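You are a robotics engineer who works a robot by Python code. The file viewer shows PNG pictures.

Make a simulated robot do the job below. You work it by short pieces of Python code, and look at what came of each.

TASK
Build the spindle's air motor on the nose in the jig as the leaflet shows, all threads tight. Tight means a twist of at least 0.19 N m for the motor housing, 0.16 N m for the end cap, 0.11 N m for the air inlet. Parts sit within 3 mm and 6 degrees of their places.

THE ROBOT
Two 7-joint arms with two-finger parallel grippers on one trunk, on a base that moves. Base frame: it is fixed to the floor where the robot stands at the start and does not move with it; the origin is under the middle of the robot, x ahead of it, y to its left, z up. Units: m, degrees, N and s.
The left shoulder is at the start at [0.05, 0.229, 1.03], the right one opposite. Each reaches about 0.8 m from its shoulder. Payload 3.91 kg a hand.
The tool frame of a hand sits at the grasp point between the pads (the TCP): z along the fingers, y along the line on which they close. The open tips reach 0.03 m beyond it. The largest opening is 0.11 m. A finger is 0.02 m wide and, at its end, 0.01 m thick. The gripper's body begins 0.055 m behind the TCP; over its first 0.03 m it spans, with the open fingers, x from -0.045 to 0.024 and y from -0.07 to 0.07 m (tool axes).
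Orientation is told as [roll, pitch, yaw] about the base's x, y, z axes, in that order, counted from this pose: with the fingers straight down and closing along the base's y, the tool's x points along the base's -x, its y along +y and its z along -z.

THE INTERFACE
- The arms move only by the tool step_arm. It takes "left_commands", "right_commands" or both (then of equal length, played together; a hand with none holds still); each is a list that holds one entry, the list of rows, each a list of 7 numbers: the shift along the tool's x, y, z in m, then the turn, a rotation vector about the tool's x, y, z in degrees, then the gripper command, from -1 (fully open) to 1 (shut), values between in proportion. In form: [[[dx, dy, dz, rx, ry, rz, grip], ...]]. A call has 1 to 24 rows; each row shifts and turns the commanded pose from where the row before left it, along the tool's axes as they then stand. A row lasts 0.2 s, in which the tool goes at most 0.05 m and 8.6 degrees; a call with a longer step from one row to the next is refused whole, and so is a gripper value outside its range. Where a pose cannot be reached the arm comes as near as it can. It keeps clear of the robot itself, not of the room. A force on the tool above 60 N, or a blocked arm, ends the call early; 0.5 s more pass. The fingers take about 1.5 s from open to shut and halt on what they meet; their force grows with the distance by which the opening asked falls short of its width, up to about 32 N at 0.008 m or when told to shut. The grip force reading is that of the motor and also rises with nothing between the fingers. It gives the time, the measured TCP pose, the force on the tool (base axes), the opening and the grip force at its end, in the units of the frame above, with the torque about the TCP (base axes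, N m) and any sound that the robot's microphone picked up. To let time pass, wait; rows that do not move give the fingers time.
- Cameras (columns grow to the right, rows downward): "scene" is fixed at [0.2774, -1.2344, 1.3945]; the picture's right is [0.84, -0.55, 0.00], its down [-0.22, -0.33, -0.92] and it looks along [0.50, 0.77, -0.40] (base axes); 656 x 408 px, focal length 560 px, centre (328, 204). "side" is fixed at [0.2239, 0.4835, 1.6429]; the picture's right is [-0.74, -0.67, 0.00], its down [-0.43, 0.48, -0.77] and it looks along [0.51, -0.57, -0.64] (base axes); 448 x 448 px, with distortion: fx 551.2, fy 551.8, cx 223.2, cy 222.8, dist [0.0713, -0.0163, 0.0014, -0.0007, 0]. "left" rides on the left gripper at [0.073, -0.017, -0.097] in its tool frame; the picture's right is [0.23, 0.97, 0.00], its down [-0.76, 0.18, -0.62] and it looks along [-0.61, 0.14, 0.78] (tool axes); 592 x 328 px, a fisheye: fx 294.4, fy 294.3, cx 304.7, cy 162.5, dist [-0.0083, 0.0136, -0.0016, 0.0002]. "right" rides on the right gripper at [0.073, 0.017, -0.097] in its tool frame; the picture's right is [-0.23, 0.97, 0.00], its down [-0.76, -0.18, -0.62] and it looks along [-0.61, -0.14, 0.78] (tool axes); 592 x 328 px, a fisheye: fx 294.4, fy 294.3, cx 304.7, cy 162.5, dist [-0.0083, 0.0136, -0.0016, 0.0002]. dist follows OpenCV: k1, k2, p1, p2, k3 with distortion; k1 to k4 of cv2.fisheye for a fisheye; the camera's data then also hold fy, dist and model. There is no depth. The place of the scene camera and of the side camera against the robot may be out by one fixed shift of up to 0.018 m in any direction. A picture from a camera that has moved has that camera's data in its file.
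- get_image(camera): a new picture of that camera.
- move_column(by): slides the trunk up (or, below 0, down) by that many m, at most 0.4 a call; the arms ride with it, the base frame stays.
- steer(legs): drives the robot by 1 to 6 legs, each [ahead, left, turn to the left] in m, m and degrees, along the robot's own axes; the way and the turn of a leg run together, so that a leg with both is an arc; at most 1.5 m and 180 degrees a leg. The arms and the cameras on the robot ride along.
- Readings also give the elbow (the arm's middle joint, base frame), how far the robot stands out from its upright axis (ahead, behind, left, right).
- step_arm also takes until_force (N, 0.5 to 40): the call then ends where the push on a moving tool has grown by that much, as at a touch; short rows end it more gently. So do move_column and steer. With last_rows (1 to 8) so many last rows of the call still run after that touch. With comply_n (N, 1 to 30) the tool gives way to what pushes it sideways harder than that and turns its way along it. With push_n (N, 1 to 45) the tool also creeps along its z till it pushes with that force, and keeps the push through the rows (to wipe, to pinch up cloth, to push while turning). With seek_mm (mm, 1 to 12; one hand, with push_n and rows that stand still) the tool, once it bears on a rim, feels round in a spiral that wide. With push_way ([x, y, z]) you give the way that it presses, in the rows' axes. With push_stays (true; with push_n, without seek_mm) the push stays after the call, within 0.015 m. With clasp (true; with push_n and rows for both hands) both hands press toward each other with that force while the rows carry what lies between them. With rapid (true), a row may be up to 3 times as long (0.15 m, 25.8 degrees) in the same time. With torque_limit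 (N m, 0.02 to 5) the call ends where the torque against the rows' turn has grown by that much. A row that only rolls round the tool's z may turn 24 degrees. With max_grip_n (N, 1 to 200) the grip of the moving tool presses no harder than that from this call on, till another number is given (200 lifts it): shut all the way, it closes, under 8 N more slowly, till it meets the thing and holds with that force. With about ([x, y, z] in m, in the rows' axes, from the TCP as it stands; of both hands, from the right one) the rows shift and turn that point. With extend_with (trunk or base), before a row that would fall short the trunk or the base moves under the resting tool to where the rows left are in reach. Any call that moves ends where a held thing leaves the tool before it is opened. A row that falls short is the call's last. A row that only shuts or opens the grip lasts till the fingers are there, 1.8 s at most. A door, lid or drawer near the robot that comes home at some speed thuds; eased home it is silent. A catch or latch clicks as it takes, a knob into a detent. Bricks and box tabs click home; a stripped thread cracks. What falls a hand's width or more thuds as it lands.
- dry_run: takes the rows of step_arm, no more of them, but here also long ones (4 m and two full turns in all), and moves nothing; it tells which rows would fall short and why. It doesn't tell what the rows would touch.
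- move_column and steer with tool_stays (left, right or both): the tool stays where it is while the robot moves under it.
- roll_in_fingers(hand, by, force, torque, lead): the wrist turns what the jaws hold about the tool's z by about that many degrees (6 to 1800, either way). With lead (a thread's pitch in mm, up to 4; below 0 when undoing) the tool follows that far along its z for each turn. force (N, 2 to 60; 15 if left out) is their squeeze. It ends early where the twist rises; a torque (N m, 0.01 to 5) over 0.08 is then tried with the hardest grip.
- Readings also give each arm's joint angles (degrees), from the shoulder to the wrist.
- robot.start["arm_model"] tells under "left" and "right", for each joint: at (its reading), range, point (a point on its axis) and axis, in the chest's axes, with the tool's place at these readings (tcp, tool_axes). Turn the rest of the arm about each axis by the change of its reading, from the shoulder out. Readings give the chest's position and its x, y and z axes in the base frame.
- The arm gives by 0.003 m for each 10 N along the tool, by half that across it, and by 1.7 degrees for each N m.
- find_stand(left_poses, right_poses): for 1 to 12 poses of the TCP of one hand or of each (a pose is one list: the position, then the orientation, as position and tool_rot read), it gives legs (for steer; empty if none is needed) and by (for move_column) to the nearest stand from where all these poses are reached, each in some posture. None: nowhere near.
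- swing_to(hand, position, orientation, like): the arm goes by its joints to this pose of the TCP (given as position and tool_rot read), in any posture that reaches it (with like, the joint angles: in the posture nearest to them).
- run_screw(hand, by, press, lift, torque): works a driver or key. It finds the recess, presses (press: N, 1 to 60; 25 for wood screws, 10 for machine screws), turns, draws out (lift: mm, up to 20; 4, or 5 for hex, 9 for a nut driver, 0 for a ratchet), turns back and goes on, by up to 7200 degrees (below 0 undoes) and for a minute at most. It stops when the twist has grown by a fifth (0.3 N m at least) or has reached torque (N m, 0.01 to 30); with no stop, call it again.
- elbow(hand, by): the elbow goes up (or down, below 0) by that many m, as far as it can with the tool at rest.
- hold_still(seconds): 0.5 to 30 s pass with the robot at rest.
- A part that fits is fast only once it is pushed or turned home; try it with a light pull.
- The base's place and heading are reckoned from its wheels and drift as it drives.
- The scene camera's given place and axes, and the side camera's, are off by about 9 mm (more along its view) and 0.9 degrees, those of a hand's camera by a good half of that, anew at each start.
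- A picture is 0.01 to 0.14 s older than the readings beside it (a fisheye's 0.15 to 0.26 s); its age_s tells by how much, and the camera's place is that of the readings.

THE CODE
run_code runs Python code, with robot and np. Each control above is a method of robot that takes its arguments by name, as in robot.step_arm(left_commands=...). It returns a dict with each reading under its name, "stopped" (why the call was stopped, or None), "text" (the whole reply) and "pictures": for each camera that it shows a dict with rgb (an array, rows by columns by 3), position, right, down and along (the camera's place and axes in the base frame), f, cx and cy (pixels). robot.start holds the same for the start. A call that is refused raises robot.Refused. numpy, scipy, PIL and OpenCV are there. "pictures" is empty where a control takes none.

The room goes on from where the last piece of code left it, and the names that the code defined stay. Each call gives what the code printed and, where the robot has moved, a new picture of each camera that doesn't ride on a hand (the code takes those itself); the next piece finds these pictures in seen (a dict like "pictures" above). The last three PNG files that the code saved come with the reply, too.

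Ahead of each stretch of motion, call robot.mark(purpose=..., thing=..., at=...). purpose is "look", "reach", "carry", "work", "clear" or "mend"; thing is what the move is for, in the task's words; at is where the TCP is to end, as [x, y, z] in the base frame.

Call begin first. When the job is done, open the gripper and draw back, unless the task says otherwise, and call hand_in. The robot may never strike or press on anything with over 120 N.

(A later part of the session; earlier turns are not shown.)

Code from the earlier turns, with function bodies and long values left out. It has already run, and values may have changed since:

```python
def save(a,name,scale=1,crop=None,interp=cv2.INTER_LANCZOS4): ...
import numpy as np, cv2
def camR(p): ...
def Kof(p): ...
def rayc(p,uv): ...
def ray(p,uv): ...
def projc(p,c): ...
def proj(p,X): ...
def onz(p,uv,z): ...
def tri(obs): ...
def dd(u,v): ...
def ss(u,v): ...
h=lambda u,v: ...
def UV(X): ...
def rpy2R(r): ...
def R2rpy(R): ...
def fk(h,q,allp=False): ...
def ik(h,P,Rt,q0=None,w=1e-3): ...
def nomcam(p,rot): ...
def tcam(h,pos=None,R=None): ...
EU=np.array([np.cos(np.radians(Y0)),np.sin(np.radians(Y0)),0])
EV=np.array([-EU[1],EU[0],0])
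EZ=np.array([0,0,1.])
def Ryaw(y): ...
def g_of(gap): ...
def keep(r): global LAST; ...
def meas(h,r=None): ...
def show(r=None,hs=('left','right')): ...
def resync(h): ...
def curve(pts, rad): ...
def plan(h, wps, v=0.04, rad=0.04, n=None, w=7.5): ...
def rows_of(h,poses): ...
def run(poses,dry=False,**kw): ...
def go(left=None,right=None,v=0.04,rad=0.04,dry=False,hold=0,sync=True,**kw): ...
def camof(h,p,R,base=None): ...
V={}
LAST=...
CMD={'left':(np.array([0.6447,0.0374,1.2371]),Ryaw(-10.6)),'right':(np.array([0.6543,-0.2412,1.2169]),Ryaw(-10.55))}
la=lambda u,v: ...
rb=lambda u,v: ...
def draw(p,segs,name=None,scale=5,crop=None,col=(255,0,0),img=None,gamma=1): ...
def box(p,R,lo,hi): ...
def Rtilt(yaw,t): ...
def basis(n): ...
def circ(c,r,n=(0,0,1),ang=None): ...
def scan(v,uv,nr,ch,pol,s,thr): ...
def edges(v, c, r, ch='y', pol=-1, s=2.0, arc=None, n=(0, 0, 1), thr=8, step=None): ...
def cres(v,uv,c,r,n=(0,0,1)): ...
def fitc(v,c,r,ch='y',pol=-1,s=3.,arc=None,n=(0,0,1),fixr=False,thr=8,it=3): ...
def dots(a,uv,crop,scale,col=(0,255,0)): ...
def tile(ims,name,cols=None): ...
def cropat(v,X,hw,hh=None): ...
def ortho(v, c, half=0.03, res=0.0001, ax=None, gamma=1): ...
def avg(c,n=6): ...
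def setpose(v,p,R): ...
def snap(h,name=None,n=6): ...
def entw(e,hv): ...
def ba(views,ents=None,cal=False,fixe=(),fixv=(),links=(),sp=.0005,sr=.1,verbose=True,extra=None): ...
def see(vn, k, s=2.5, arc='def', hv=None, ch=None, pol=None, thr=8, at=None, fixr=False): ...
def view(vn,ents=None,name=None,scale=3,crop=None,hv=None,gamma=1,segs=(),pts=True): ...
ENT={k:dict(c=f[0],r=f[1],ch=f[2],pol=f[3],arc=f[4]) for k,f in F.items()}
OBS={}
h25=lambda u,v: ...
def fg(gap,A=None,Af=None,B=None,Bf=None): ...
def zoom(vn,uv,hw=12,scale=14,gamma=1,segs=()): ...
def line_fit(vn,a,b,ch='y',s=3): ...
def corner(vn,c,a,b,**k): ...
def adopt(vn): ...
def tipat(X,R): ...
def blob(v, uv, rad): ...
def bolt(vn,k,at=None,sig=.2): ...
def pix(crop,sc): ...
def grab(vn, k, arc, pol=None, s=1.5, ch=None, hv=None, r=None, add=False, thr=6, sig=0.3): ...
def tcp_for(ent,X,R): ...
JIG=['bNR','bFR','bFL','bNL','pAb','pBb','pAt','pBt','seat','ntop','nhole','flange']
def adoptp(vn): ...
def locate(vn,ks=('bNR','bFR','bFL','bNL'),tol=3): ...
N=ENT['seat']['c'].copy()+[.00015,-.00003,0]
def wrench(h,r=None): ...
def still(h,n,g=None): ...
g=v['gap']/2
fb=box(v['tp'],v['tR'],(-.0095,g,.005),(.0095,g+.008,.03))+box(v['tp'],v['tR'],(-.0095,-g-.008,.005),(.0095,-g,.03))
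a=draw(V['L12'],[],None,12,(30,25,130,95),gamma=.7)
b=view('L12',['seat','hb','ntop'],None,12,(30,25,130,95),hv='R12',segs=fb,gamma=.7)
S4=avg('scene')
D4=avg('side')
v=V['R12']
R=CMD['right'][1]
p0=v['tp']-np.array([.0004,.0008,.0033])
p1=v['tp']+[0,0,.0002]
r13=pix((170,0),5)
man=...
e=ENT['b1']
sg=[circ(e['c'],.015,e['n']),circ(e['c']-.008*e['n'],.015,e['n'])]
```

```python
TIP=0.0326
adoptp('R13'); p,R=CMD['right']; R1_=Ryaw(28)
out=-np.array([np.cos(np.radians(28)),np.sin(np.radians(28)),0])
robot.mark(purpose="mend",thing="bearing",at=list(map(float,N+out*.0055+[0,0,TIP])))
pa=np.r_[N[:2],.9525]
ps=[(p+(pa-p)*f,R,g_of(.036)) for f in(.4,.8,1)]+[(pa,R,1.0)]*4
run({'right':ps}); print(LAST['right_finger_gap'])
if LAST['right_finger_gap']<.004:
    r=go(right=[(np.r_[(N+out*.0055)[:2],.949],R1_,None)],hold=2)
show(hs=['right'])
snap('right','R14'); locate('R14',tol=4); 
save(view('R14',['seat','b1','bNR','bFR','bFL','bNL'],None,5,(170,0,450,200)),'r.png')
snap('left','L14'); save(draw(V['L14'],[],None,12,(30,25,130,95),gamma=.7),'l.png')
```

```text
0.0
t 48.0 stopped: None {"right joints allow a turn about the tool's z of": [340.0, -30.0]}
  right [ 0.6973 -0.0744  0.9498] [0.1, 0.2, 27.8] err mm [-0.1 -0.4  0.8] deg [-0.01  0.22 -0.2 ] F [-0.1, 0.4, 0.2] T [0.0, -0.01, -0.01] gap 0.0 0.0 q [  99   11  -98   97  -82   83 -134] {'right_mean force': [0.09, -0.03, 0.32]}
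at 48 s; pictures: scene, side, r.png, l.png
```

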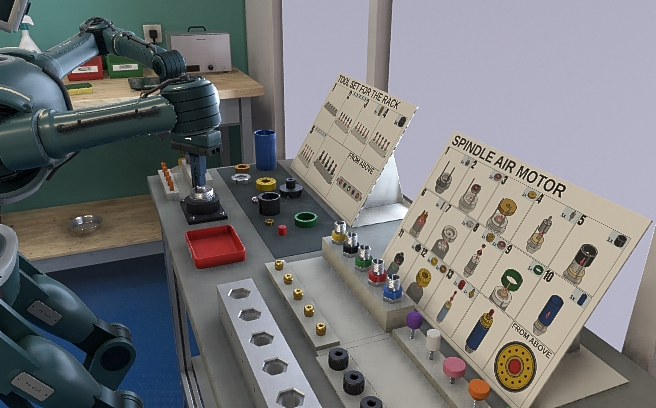

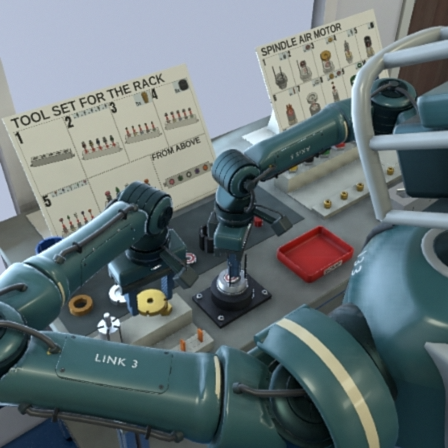

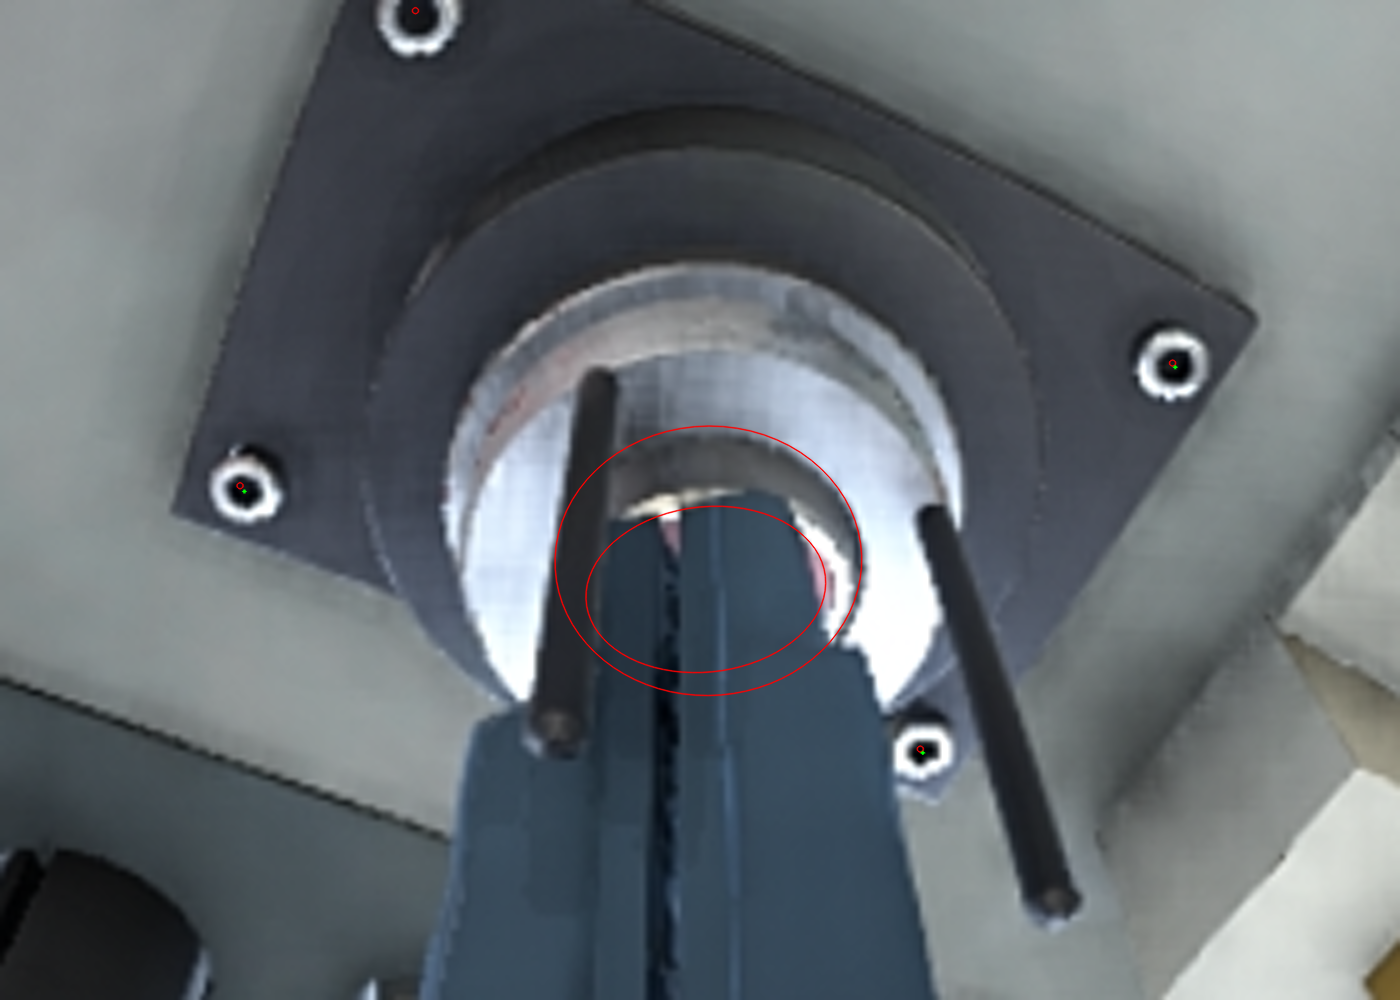

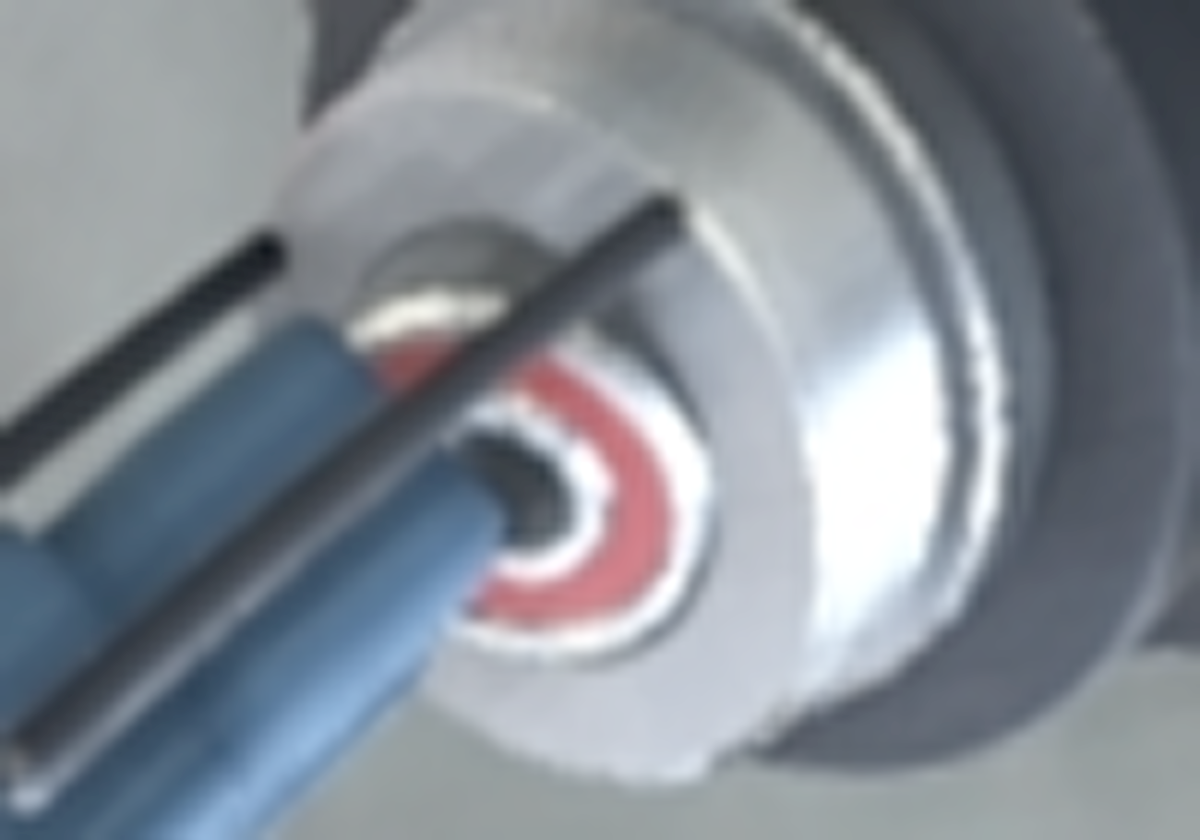

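```python
def refit(vn,ks=('bNR','bFR','bFL','bNL'),tol=4,fl=True,verbose=True,extra=()):
    locate(vn,ks,tol); ba([vn],ents=[],fixe=JIG+list(extra),verbose=False)
    if fl: see(vn,'flange',s=1.5,fixr=True,arc=fl if isinstance(fl,list) else 'def')
    ba([vn],ents=[],fixe=JIG+list(extra),verbose=verbose)
refit('R14',fl=[(-75,-40),(-10,75)]); adoptp('R14'); p,R=CMD['right']
r=run({'right':[(p+[0,0,-.0015*i],R,1.0) for i in range(1,9)]},until_force=6); show(hs=['right'])
snap('right','R15'); refit('R15',fl=[(-75,-40),(-10,75)]); print('tip over nose',(V['R15']['tp'][2]-TIP-N[2])*1e3)
save(view('R15',['seat'],None,5,(170,0,450,200)),'r.png')
snap('left','L15'); save(draw(V['L15'],[],None,12,(30,25,130,95),gamma=.7),'l.png')
```

```text
resid {'R14:bFR': 0.39, 'R14:flange': 0.32}
  view R14 [-0.45  0.09 -0.25] [-0.18  0.02 -0.14] vs cmd [ 0.61 -0.09  0.29] [-0.21  0.18 -0.34]
t 49.9 stopped: stopped in row 7 (right hand): the force on the tool changed by as much as was asked; the commanded pose now lies on the row's line, as far along as the tool got {"right joints allow a turn about the tool's z of": [340.0, -30.0], 'stopped in row 7 (right hand)': "the force on the tool changed by as much as was asked; the commanded pose now lies on the row's line, as far along as the tool got"}
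  right [ 0.6978 -0.0732  0.9456] [0.1, 0.1, 27.8] err mm [-0.2  0.9  8.3] deg [ 0.04  0.14 -0.2 ] F [0.4, -0.6, 1.7] T [0.01, -0.01, 0.0] gap 0.0 0.1 q [  98   11  -98   97  -82   82 -133] {}
resid {'R15:bFR': 0.32, 'R15:bNL': 0.33, 'R15:flange': 0.31}
  view R15 [ 0.23  0.23 -0.44] [-0.19  0.01 -0.19] vs cmd [-0.01  0.43  8.  ] [-0.21  0.11 -0.42]
tip over nose 8.065932106154584
at 50 s; pictures: scene, side, r.png, l.png
```

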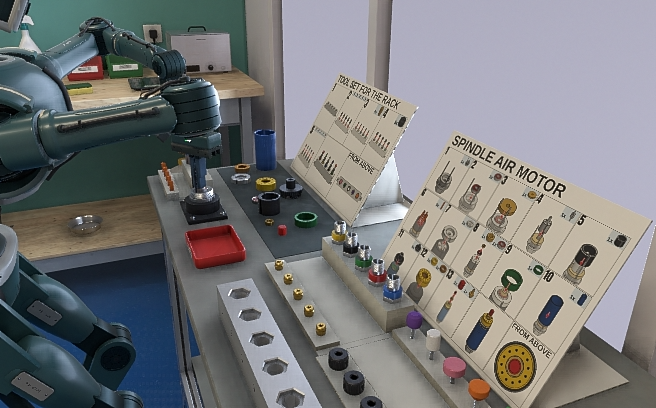

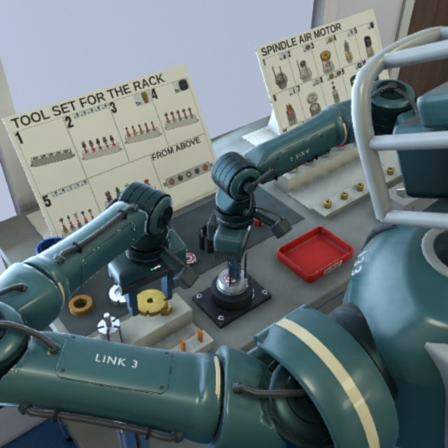

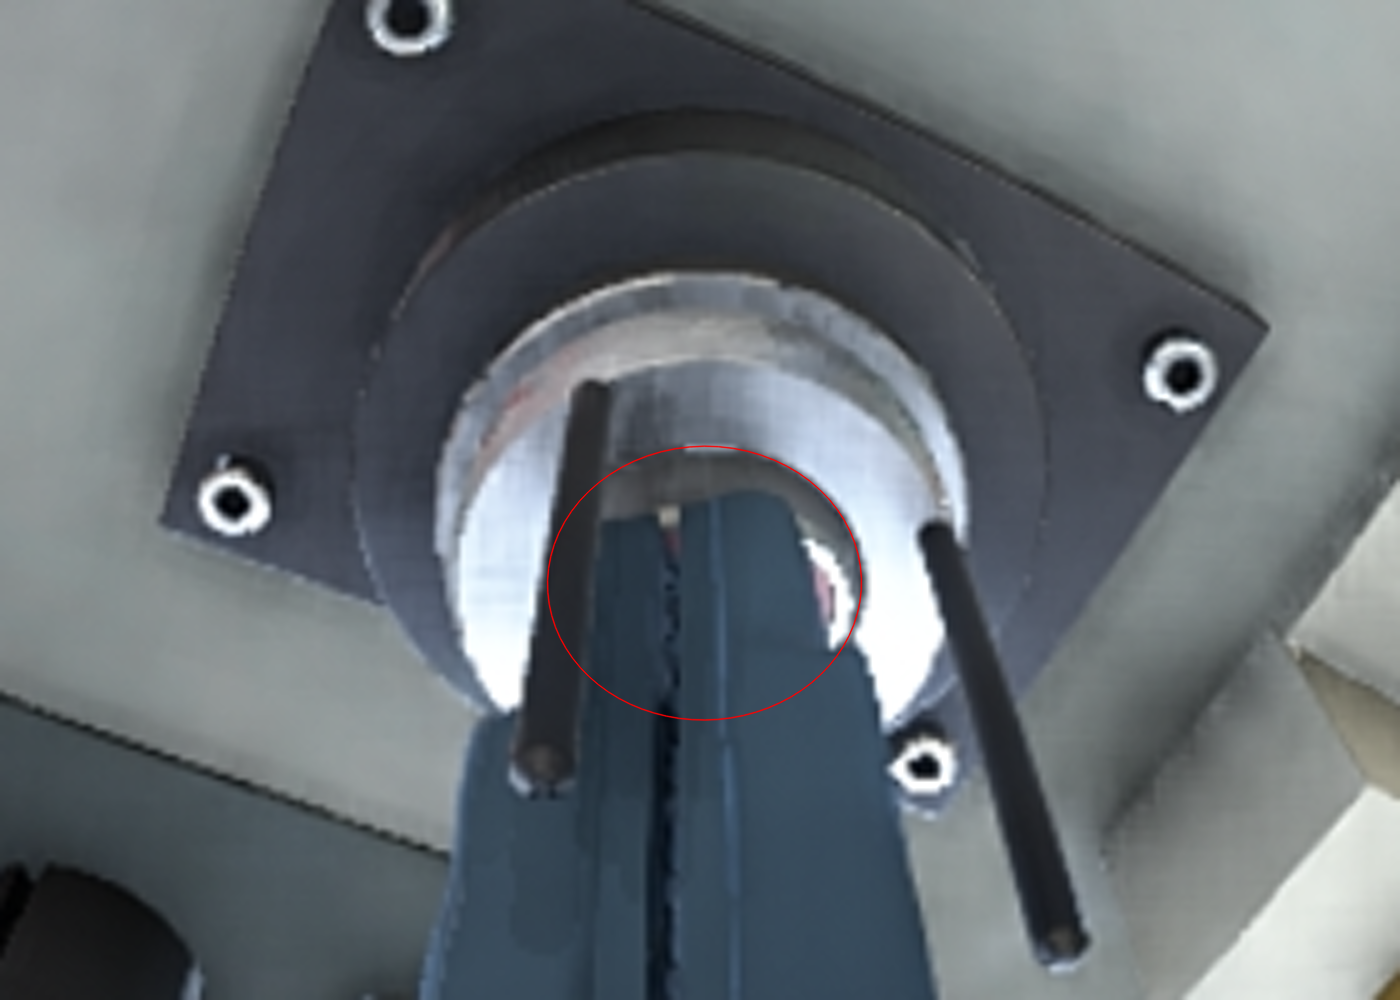

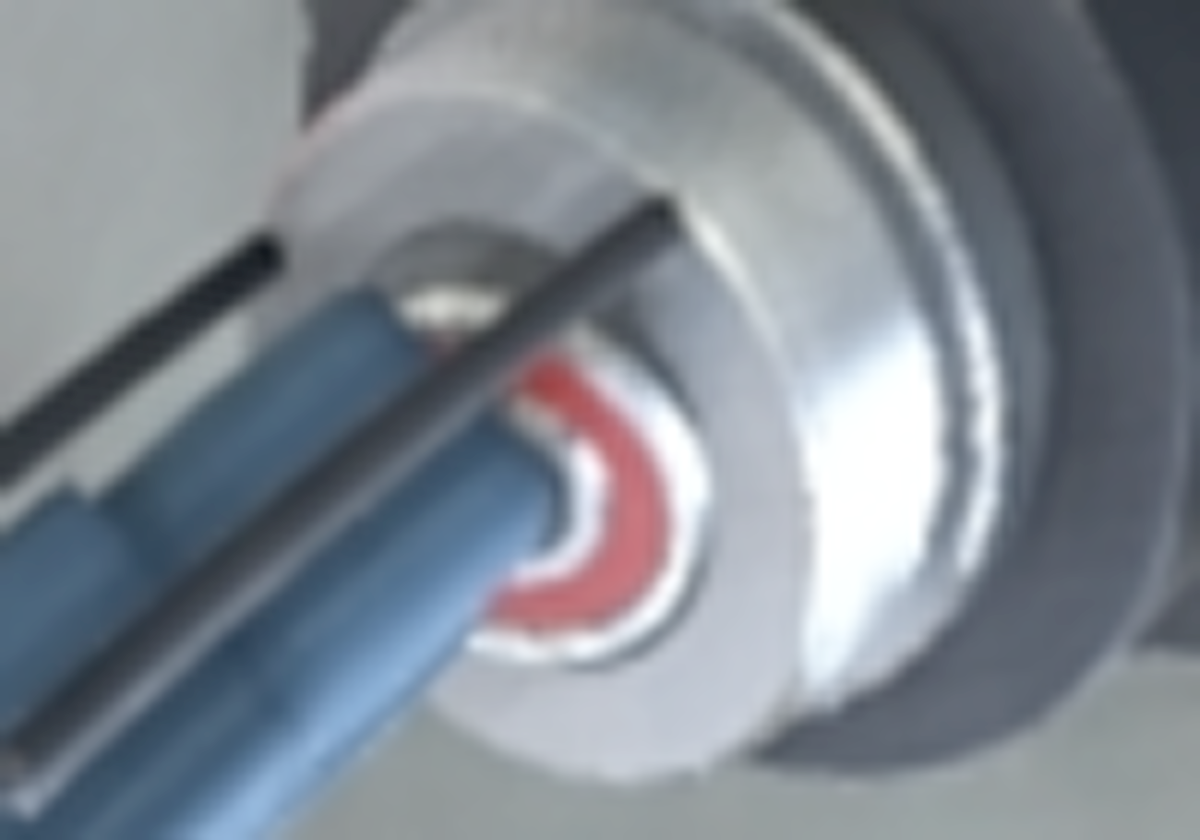

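```python
adoptp('R15'); p,R=CMD['right']
r=run({'right':[(p,R,1.0)]*2+[(p+out*.0025*i/7,R,1.0) for i in range(1,8)]+[(p+out*.0025,R,1.0)]*4},push_n=5); show(hs=['right'])
snap('right','R16'); refit('R16',fl=[(-75,-40),(-10,75)]); print('tip over nose',(V['R16']['tp'][2]-TIP-N[2])*1e3)
save(view('R16',['seat'],None,5,(170,0,450,200)),'r.png')
snap('left','L16'); save(draw(V['L16'],[],None,12,(30,25,130,95),gamma=.7),'l.png')
```

```text
t 52.6 stopped: None {"right joints allow a turn about the tool's z of": [310.0, -40.0]}
  right [ 0.6953 -0.0754  0.9381] [0.1, 0.1, 27.8] err mm [-0.4 -0.5 -7.2] deg [ 0.04  0.14 -0.2 ] F [-1.4, -0.5, 7.2] T [-0.03, 0.07, 0.01] gap 0.0 0.7 q [  98   11  -99   98  -83   82 -133] {'right_mean force': [-0.02, -0.25, 2.14]}
resid {'R16:bFR': 0.38, 'R16:bFL': 0.41, 'R16:bNL': 0.47}
  view R16 [ 0.21  0.05 -0.32] [-0.27  0.06 -0.06] vs cmd [-0.16  0.22 -7.39] [-0.25  0.11 -0.3 ]
tip over nose 0.6763309084482083
at 53 s; pictures: scene, side, r.png, l.png
```

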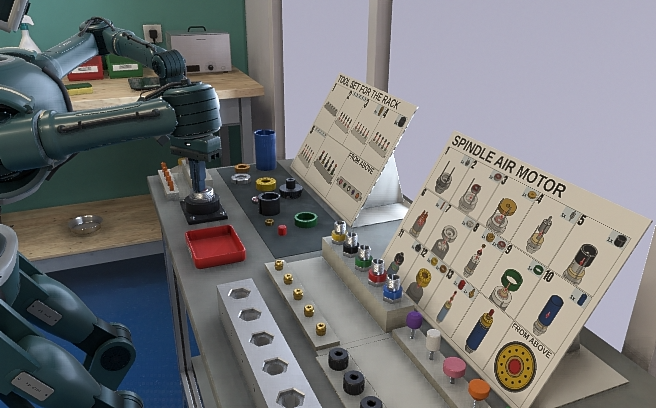

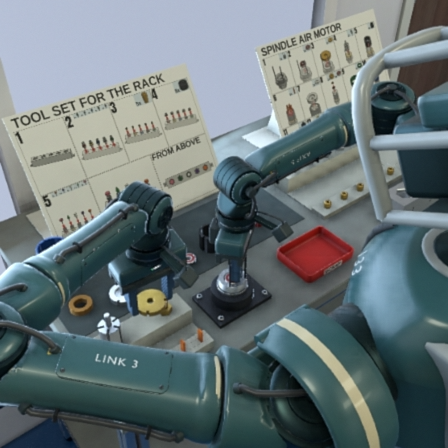

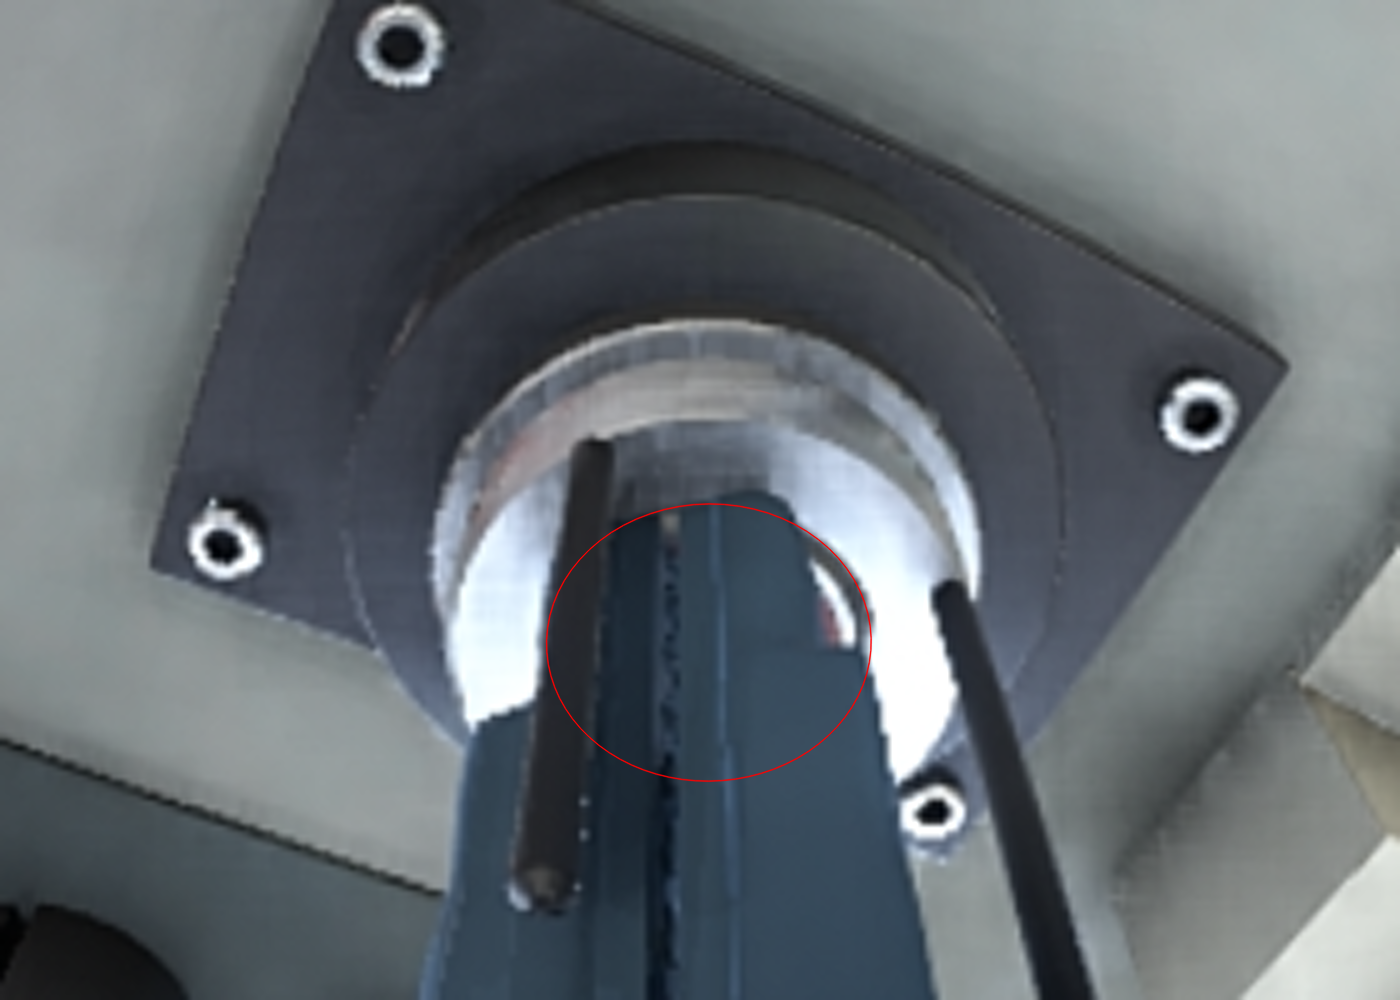

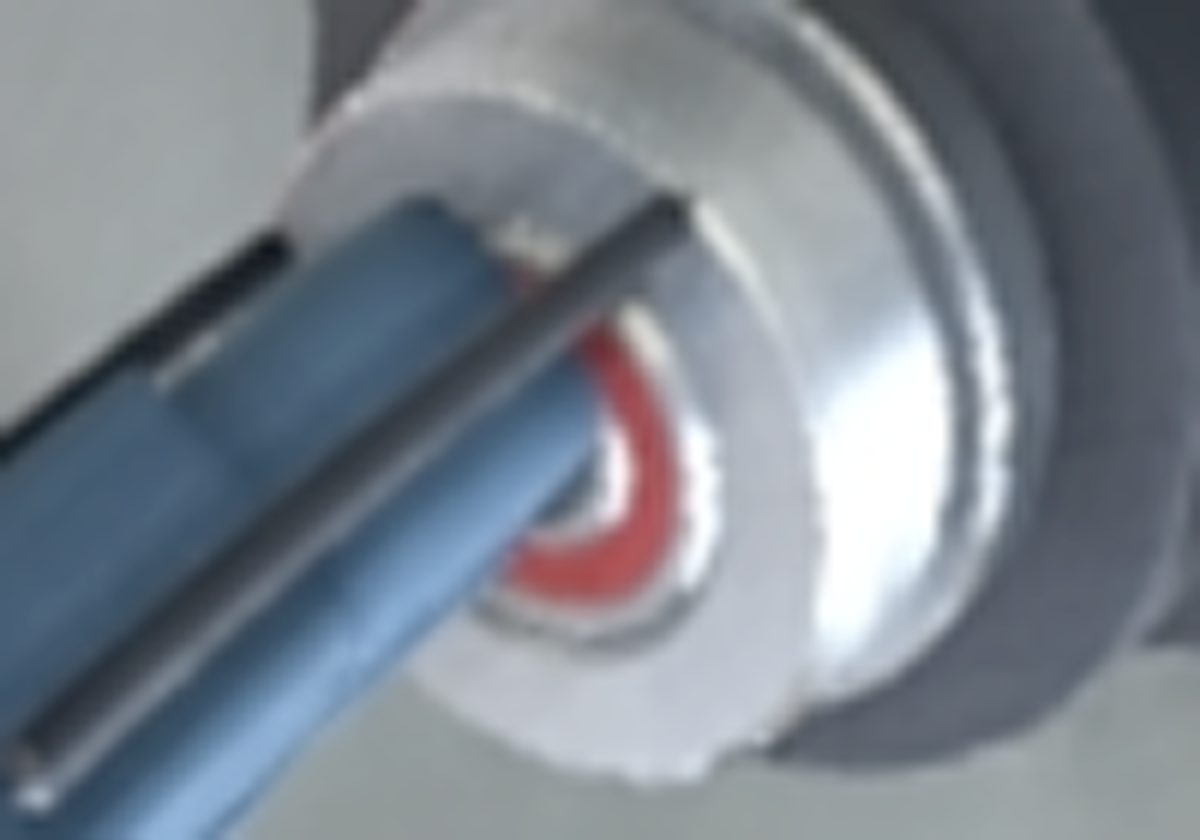

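```python
TIP=0.033
def angs(c,deg,r0,r1): 
    return [np.array([c+r*np.array([np.cos(np.radians(a)),np.sin(np.radians(a)),0]) for r in(r0,r1)]) for a in deg]
def oview(vn,c,half=.032,res=.0001,gamma=1,rs=(),marks=()):
    a=ortho(V[vn],c,half,res,gamma=gamma).copy(); n=a.shape[0]; m=(n-1)/2
    for r_ in rs: cv2.circle(a,(int(m*16),int(m*16)),int(r_/res*16),(255,0,0),1,cv2.LINE_AA,4)
    for X in marks:
        X=np.array(X).reshape(-1,3); q=np.stack([m-(X-c)@EV/res,m-(X-c)@EU/res],1)
        if len(q)==1: cv2.circle(a,tuple(np.int32(q[0]*16)),64,(0,255,0),1,cv2.LINE_AA,4)
        else: cv2.polylines(a,[np.int32(q*16)],False,(0,255,0),1,cv2.LINE_AA,4)
    return a
def opt(c,x,y,half=.032,res=.0001):
    m=(round(2*half/res)-1)/2; return np.array(c)-(x-m)*res*EV-(y-m)*res*EU
c=ENT['cyl']['c']
save(np.hstack([oview(n,c,gamma=.5,rs=[.0252]) for n in('R2','R1')]),'a.png')
snap('left','L16'); refit('L16',('bNR','bFL'),fl=False)
v=V['L4']; e=ENT['fplate']; ENT['hp']=dict(e,hand='left',c=v['tR'].T@(e['c']-v['tp']),n=v['tR'].T@EZ,arc=None,pri=[(3,.0259,.0001)]); print(ENT['hp']['c'],ENT['hp']['n'])
print(see('L16','hp',arc=[(-40,40),(70,290)]),see('L5','hp',arc=[(-40,40),(120,240)]))
save(view('L16',['hp'],None,10,(230,60,360,175),pts=False),'l.png')
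```

```text
resid {}
  view L16 [-0.54  0.09 -0.53] [ 0.09  0.02 -0.08] vs cmd [-1.11  0.84 -0.31] [-0.44 -0.03  0.26]
[-0.0003 -0.0006  0.0241] [-0.1145 -0.0034 -0.9934]
(array([0.81, 0.46, 0.  ]), np.float64(25.4), 88, np.float64(0.23)) (array([-0.48,  0.24, -0.  ]), np.float64(25.75), 67, np.float64(0.18))
at 53 s; pictures: a.png, l.png
```

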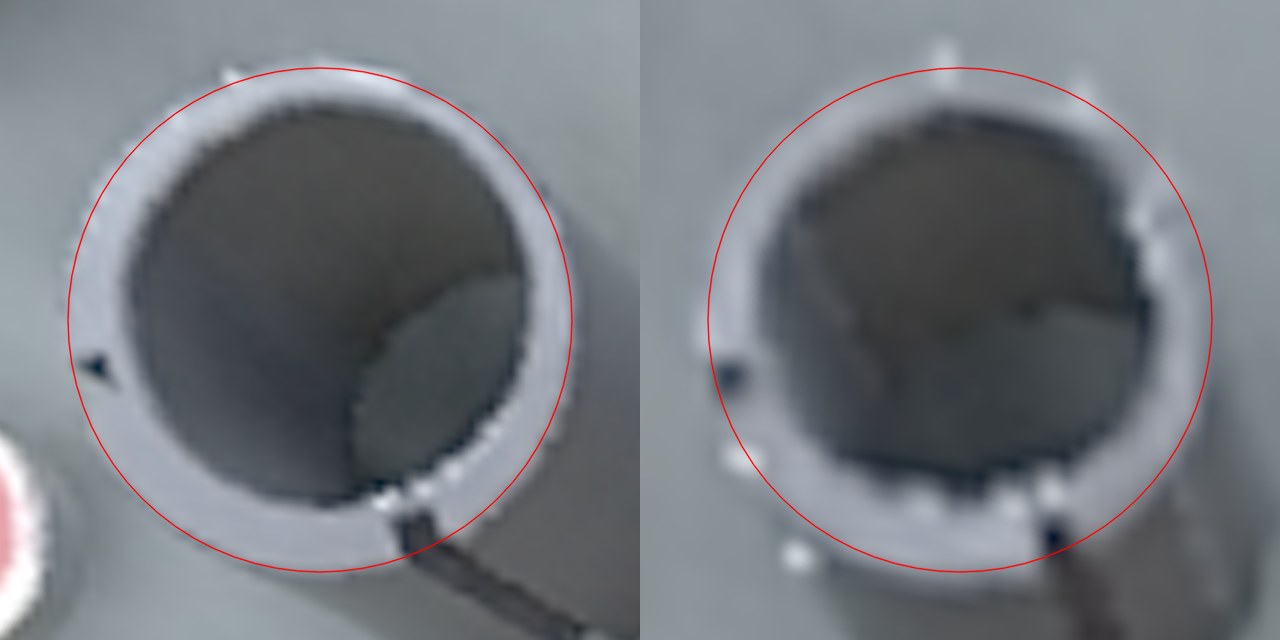

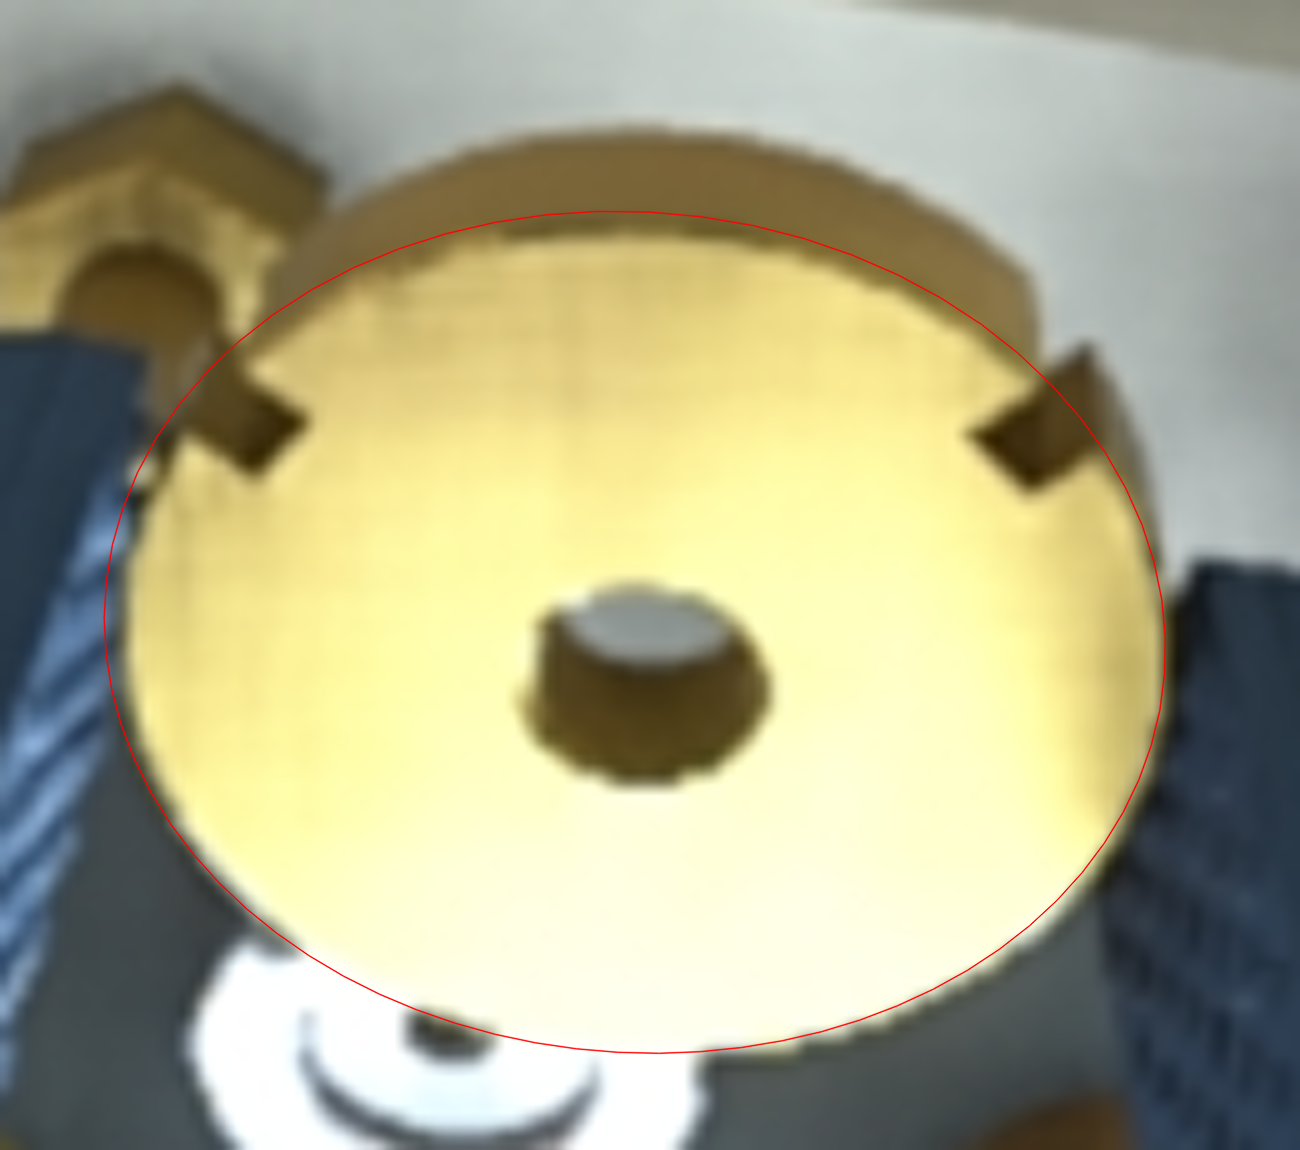

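```python
v=V['R16']; CMD['right']=(v['tp']-[0,0,.0033],CMD['right'][1]); p,R=CMD['right']
cy=ENT['cyl']['c']
robot.mark(purpose="reach",thing="cylinder",at=[float(cy[0]),float(cy[1]),.9095])
r=go(right=[(np.r_[(N+out*.004)[:2],1.03],None,None),(np.r_[cy[:2]+[-.02,0],1.0],-30,.066),(np.r_[cy[:2],.945],-37.6,None)],rad=0.025,hold=1); show(hs=['right'])
snap('right','R17'); snap('left','L17')
print(see('R17','cyl',s=3))
save(view('R17',None,None,2.5),'r.png'); save(draw(V['L17'],[],None,12,(30,25,130,95),gamma=.7),'l.png')
save(oview('R17',cy,gamma=.5,rs=[.0252]),'a.png')
```

```text
t 55.9 stopped: None {"right joints allow a turn about the tool's z of": [280.0, -70.0]}
  right [ 0.8314 -0.1587  0.9438] [-0.2, 0.2, -37.5] err mm [-1.5 -1.7 -1.2] deg [-0.04  0.28  0.1 ] F [0.1, 0.8, -0.2] T [0.0, -0.01, 0.03] gap 0.0653 0.1 q [  97   10 -102   64  -79   84 -100] {}
(array([0.53, 1.14, 0.  ]), np.float64(25.65), 33, np.float64(0.3))
at 56 s; pictures: scene, side, r.png, l.png, a.png
```

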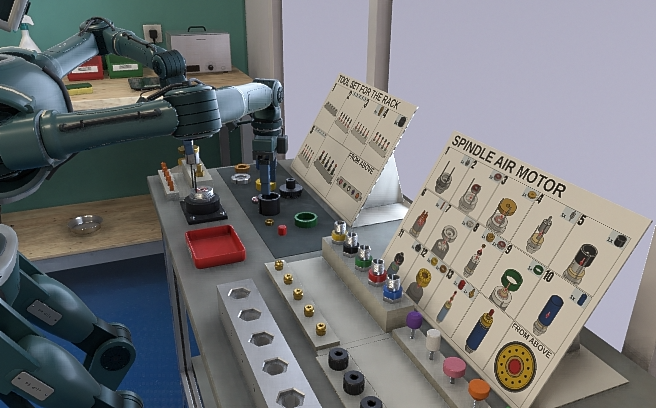

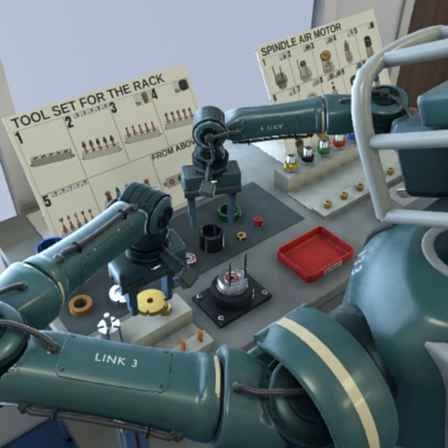

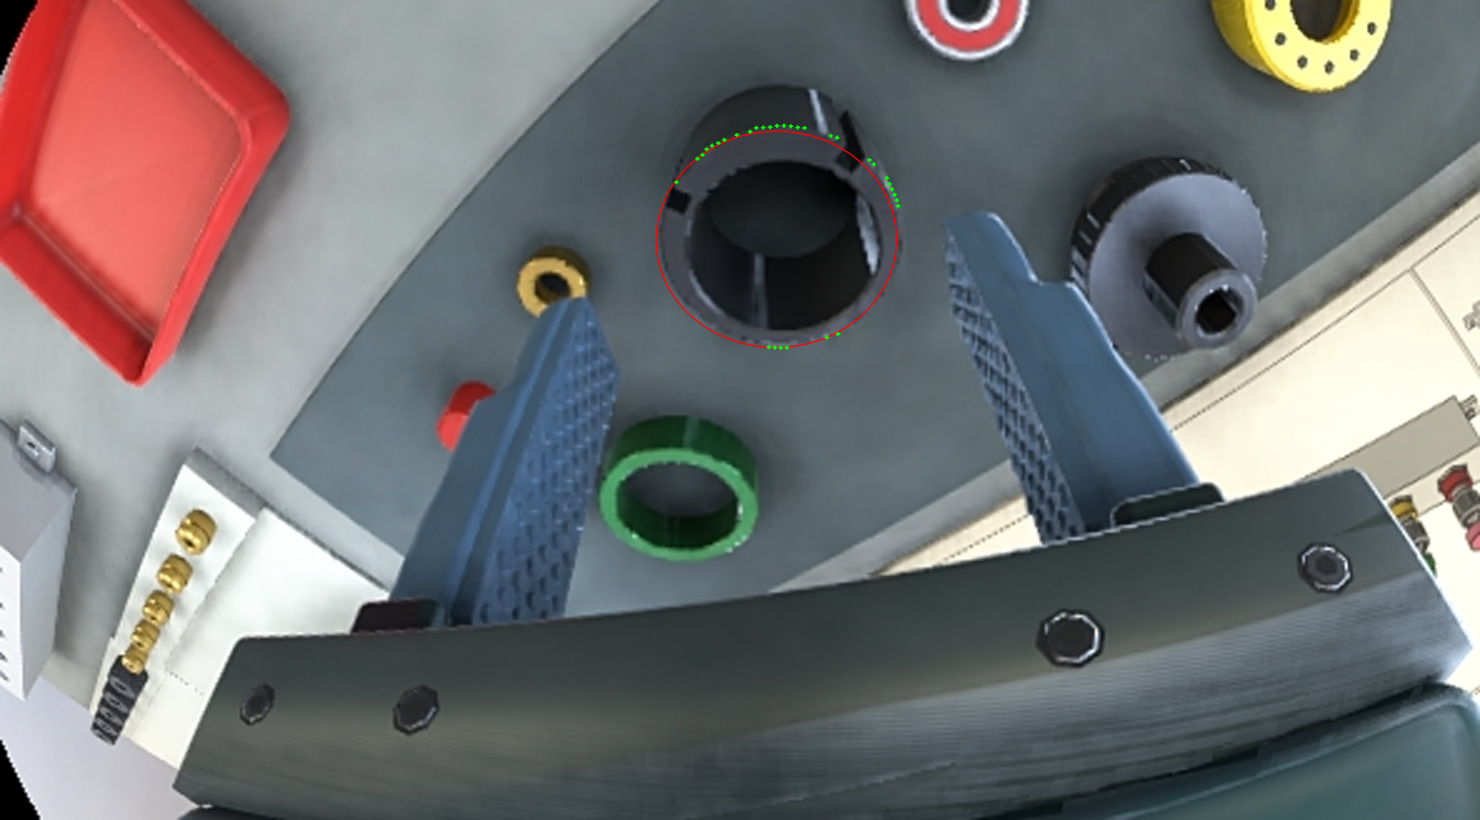

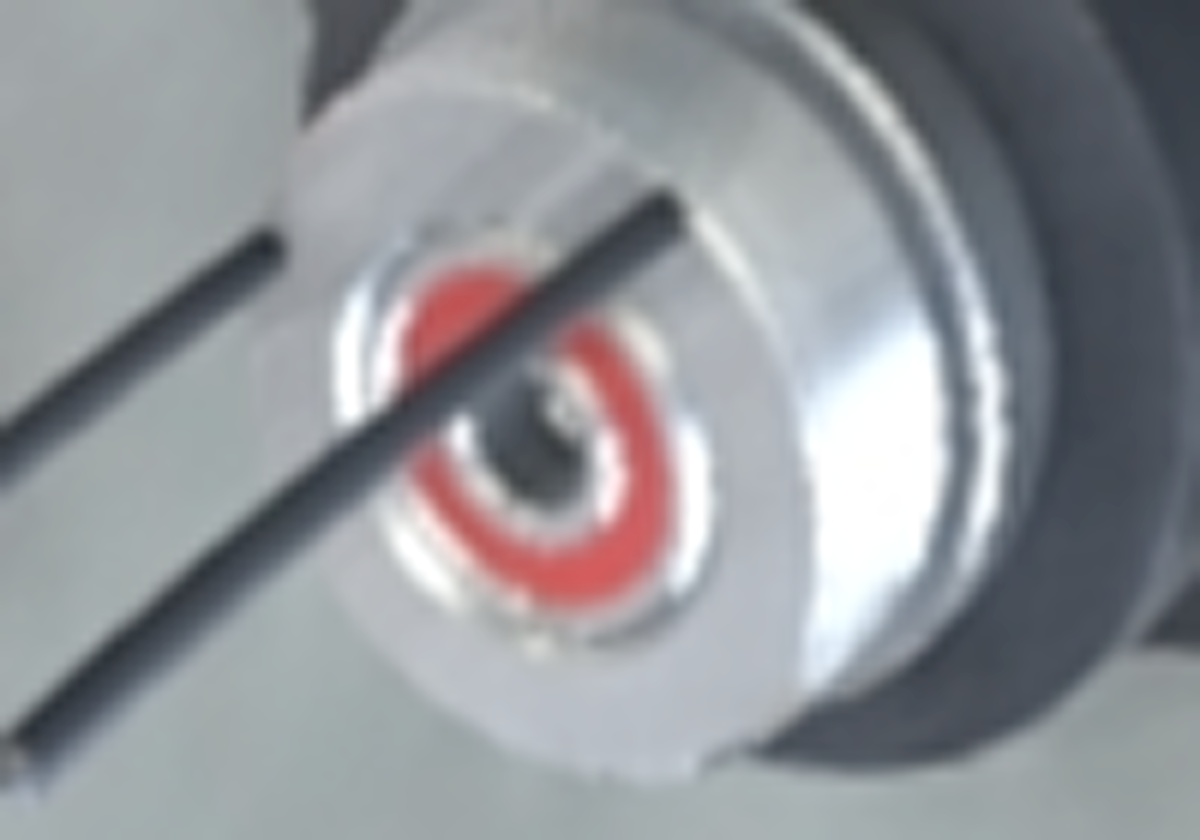

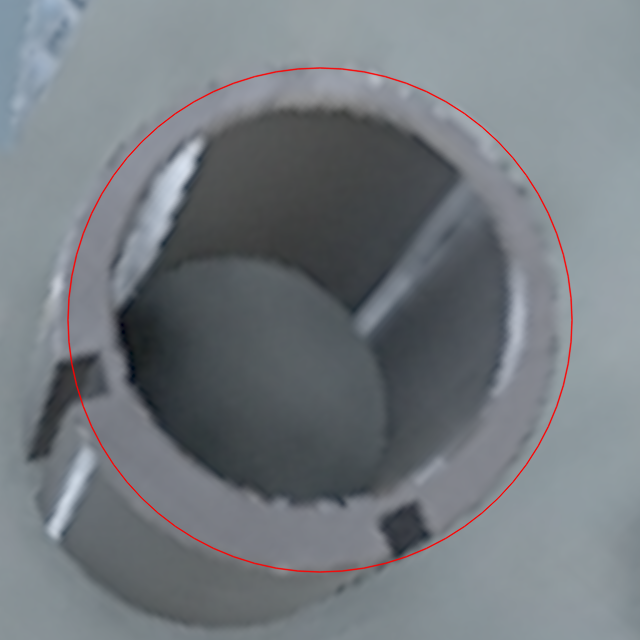

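```python
OBS.pop(('R17','cyl'),None)
print(see('R17','green',s=3,arc=[(-90,130)]),see('R17','greenh',s=3))
ba(['R17'],ents=[],fixe=['green','greenh'])
adoptp('R17'); p,R=CMD['right']
tg=np.r_[cy[:2]+[0,.0005],.9105]
ps=plan('right',[(tg+[0,0,.015],None,None),(tg,None,None)],v=.014,rad=.01); ps+=[(tg,R,1.0)]*6
r=run({'right':ps},max_grip_n=20); show(hs=['right'])
snap('right','R18'); save(view('R18',['cyl'],None,6,(220,40,400,180),gamma=.6),'r.png')
```

```text
(array([-0.14, -1.01,  0.  ]), np.float64(25.85), 66, np.float64(0.27)) (array([-0.19, -1.18,  0.  ]), np.float64(20.43), 110, np.float64(0.26))
resid {}
  view R17 [ 0.26  0.63 -0.32] [0.06 0.01 0.04] vs cmd [-0.05 -0.56 -1.41] [0.05 0.36 0.14]
t 58.9 stopped: None {"right joints allow a turn about the tool's z of": [280.0, -70.0]}
  right [ 0.8315 -0.1578  0.9116] [-0.1, 0.3, -37.9] err mm [-1.4 -1.3  1.1] deg [ 0.1  0.3 -0.3] F [1.3, 1.6, 0.1] T [0.08, -0.01, -0.02] gap 0.0514 18.8 q [  94    9 -103   64  -81   81  -99] {'right_mean force': [0.93, 1.43, 0.37]}
at 59 s; pictures: scene, side, r.png
```

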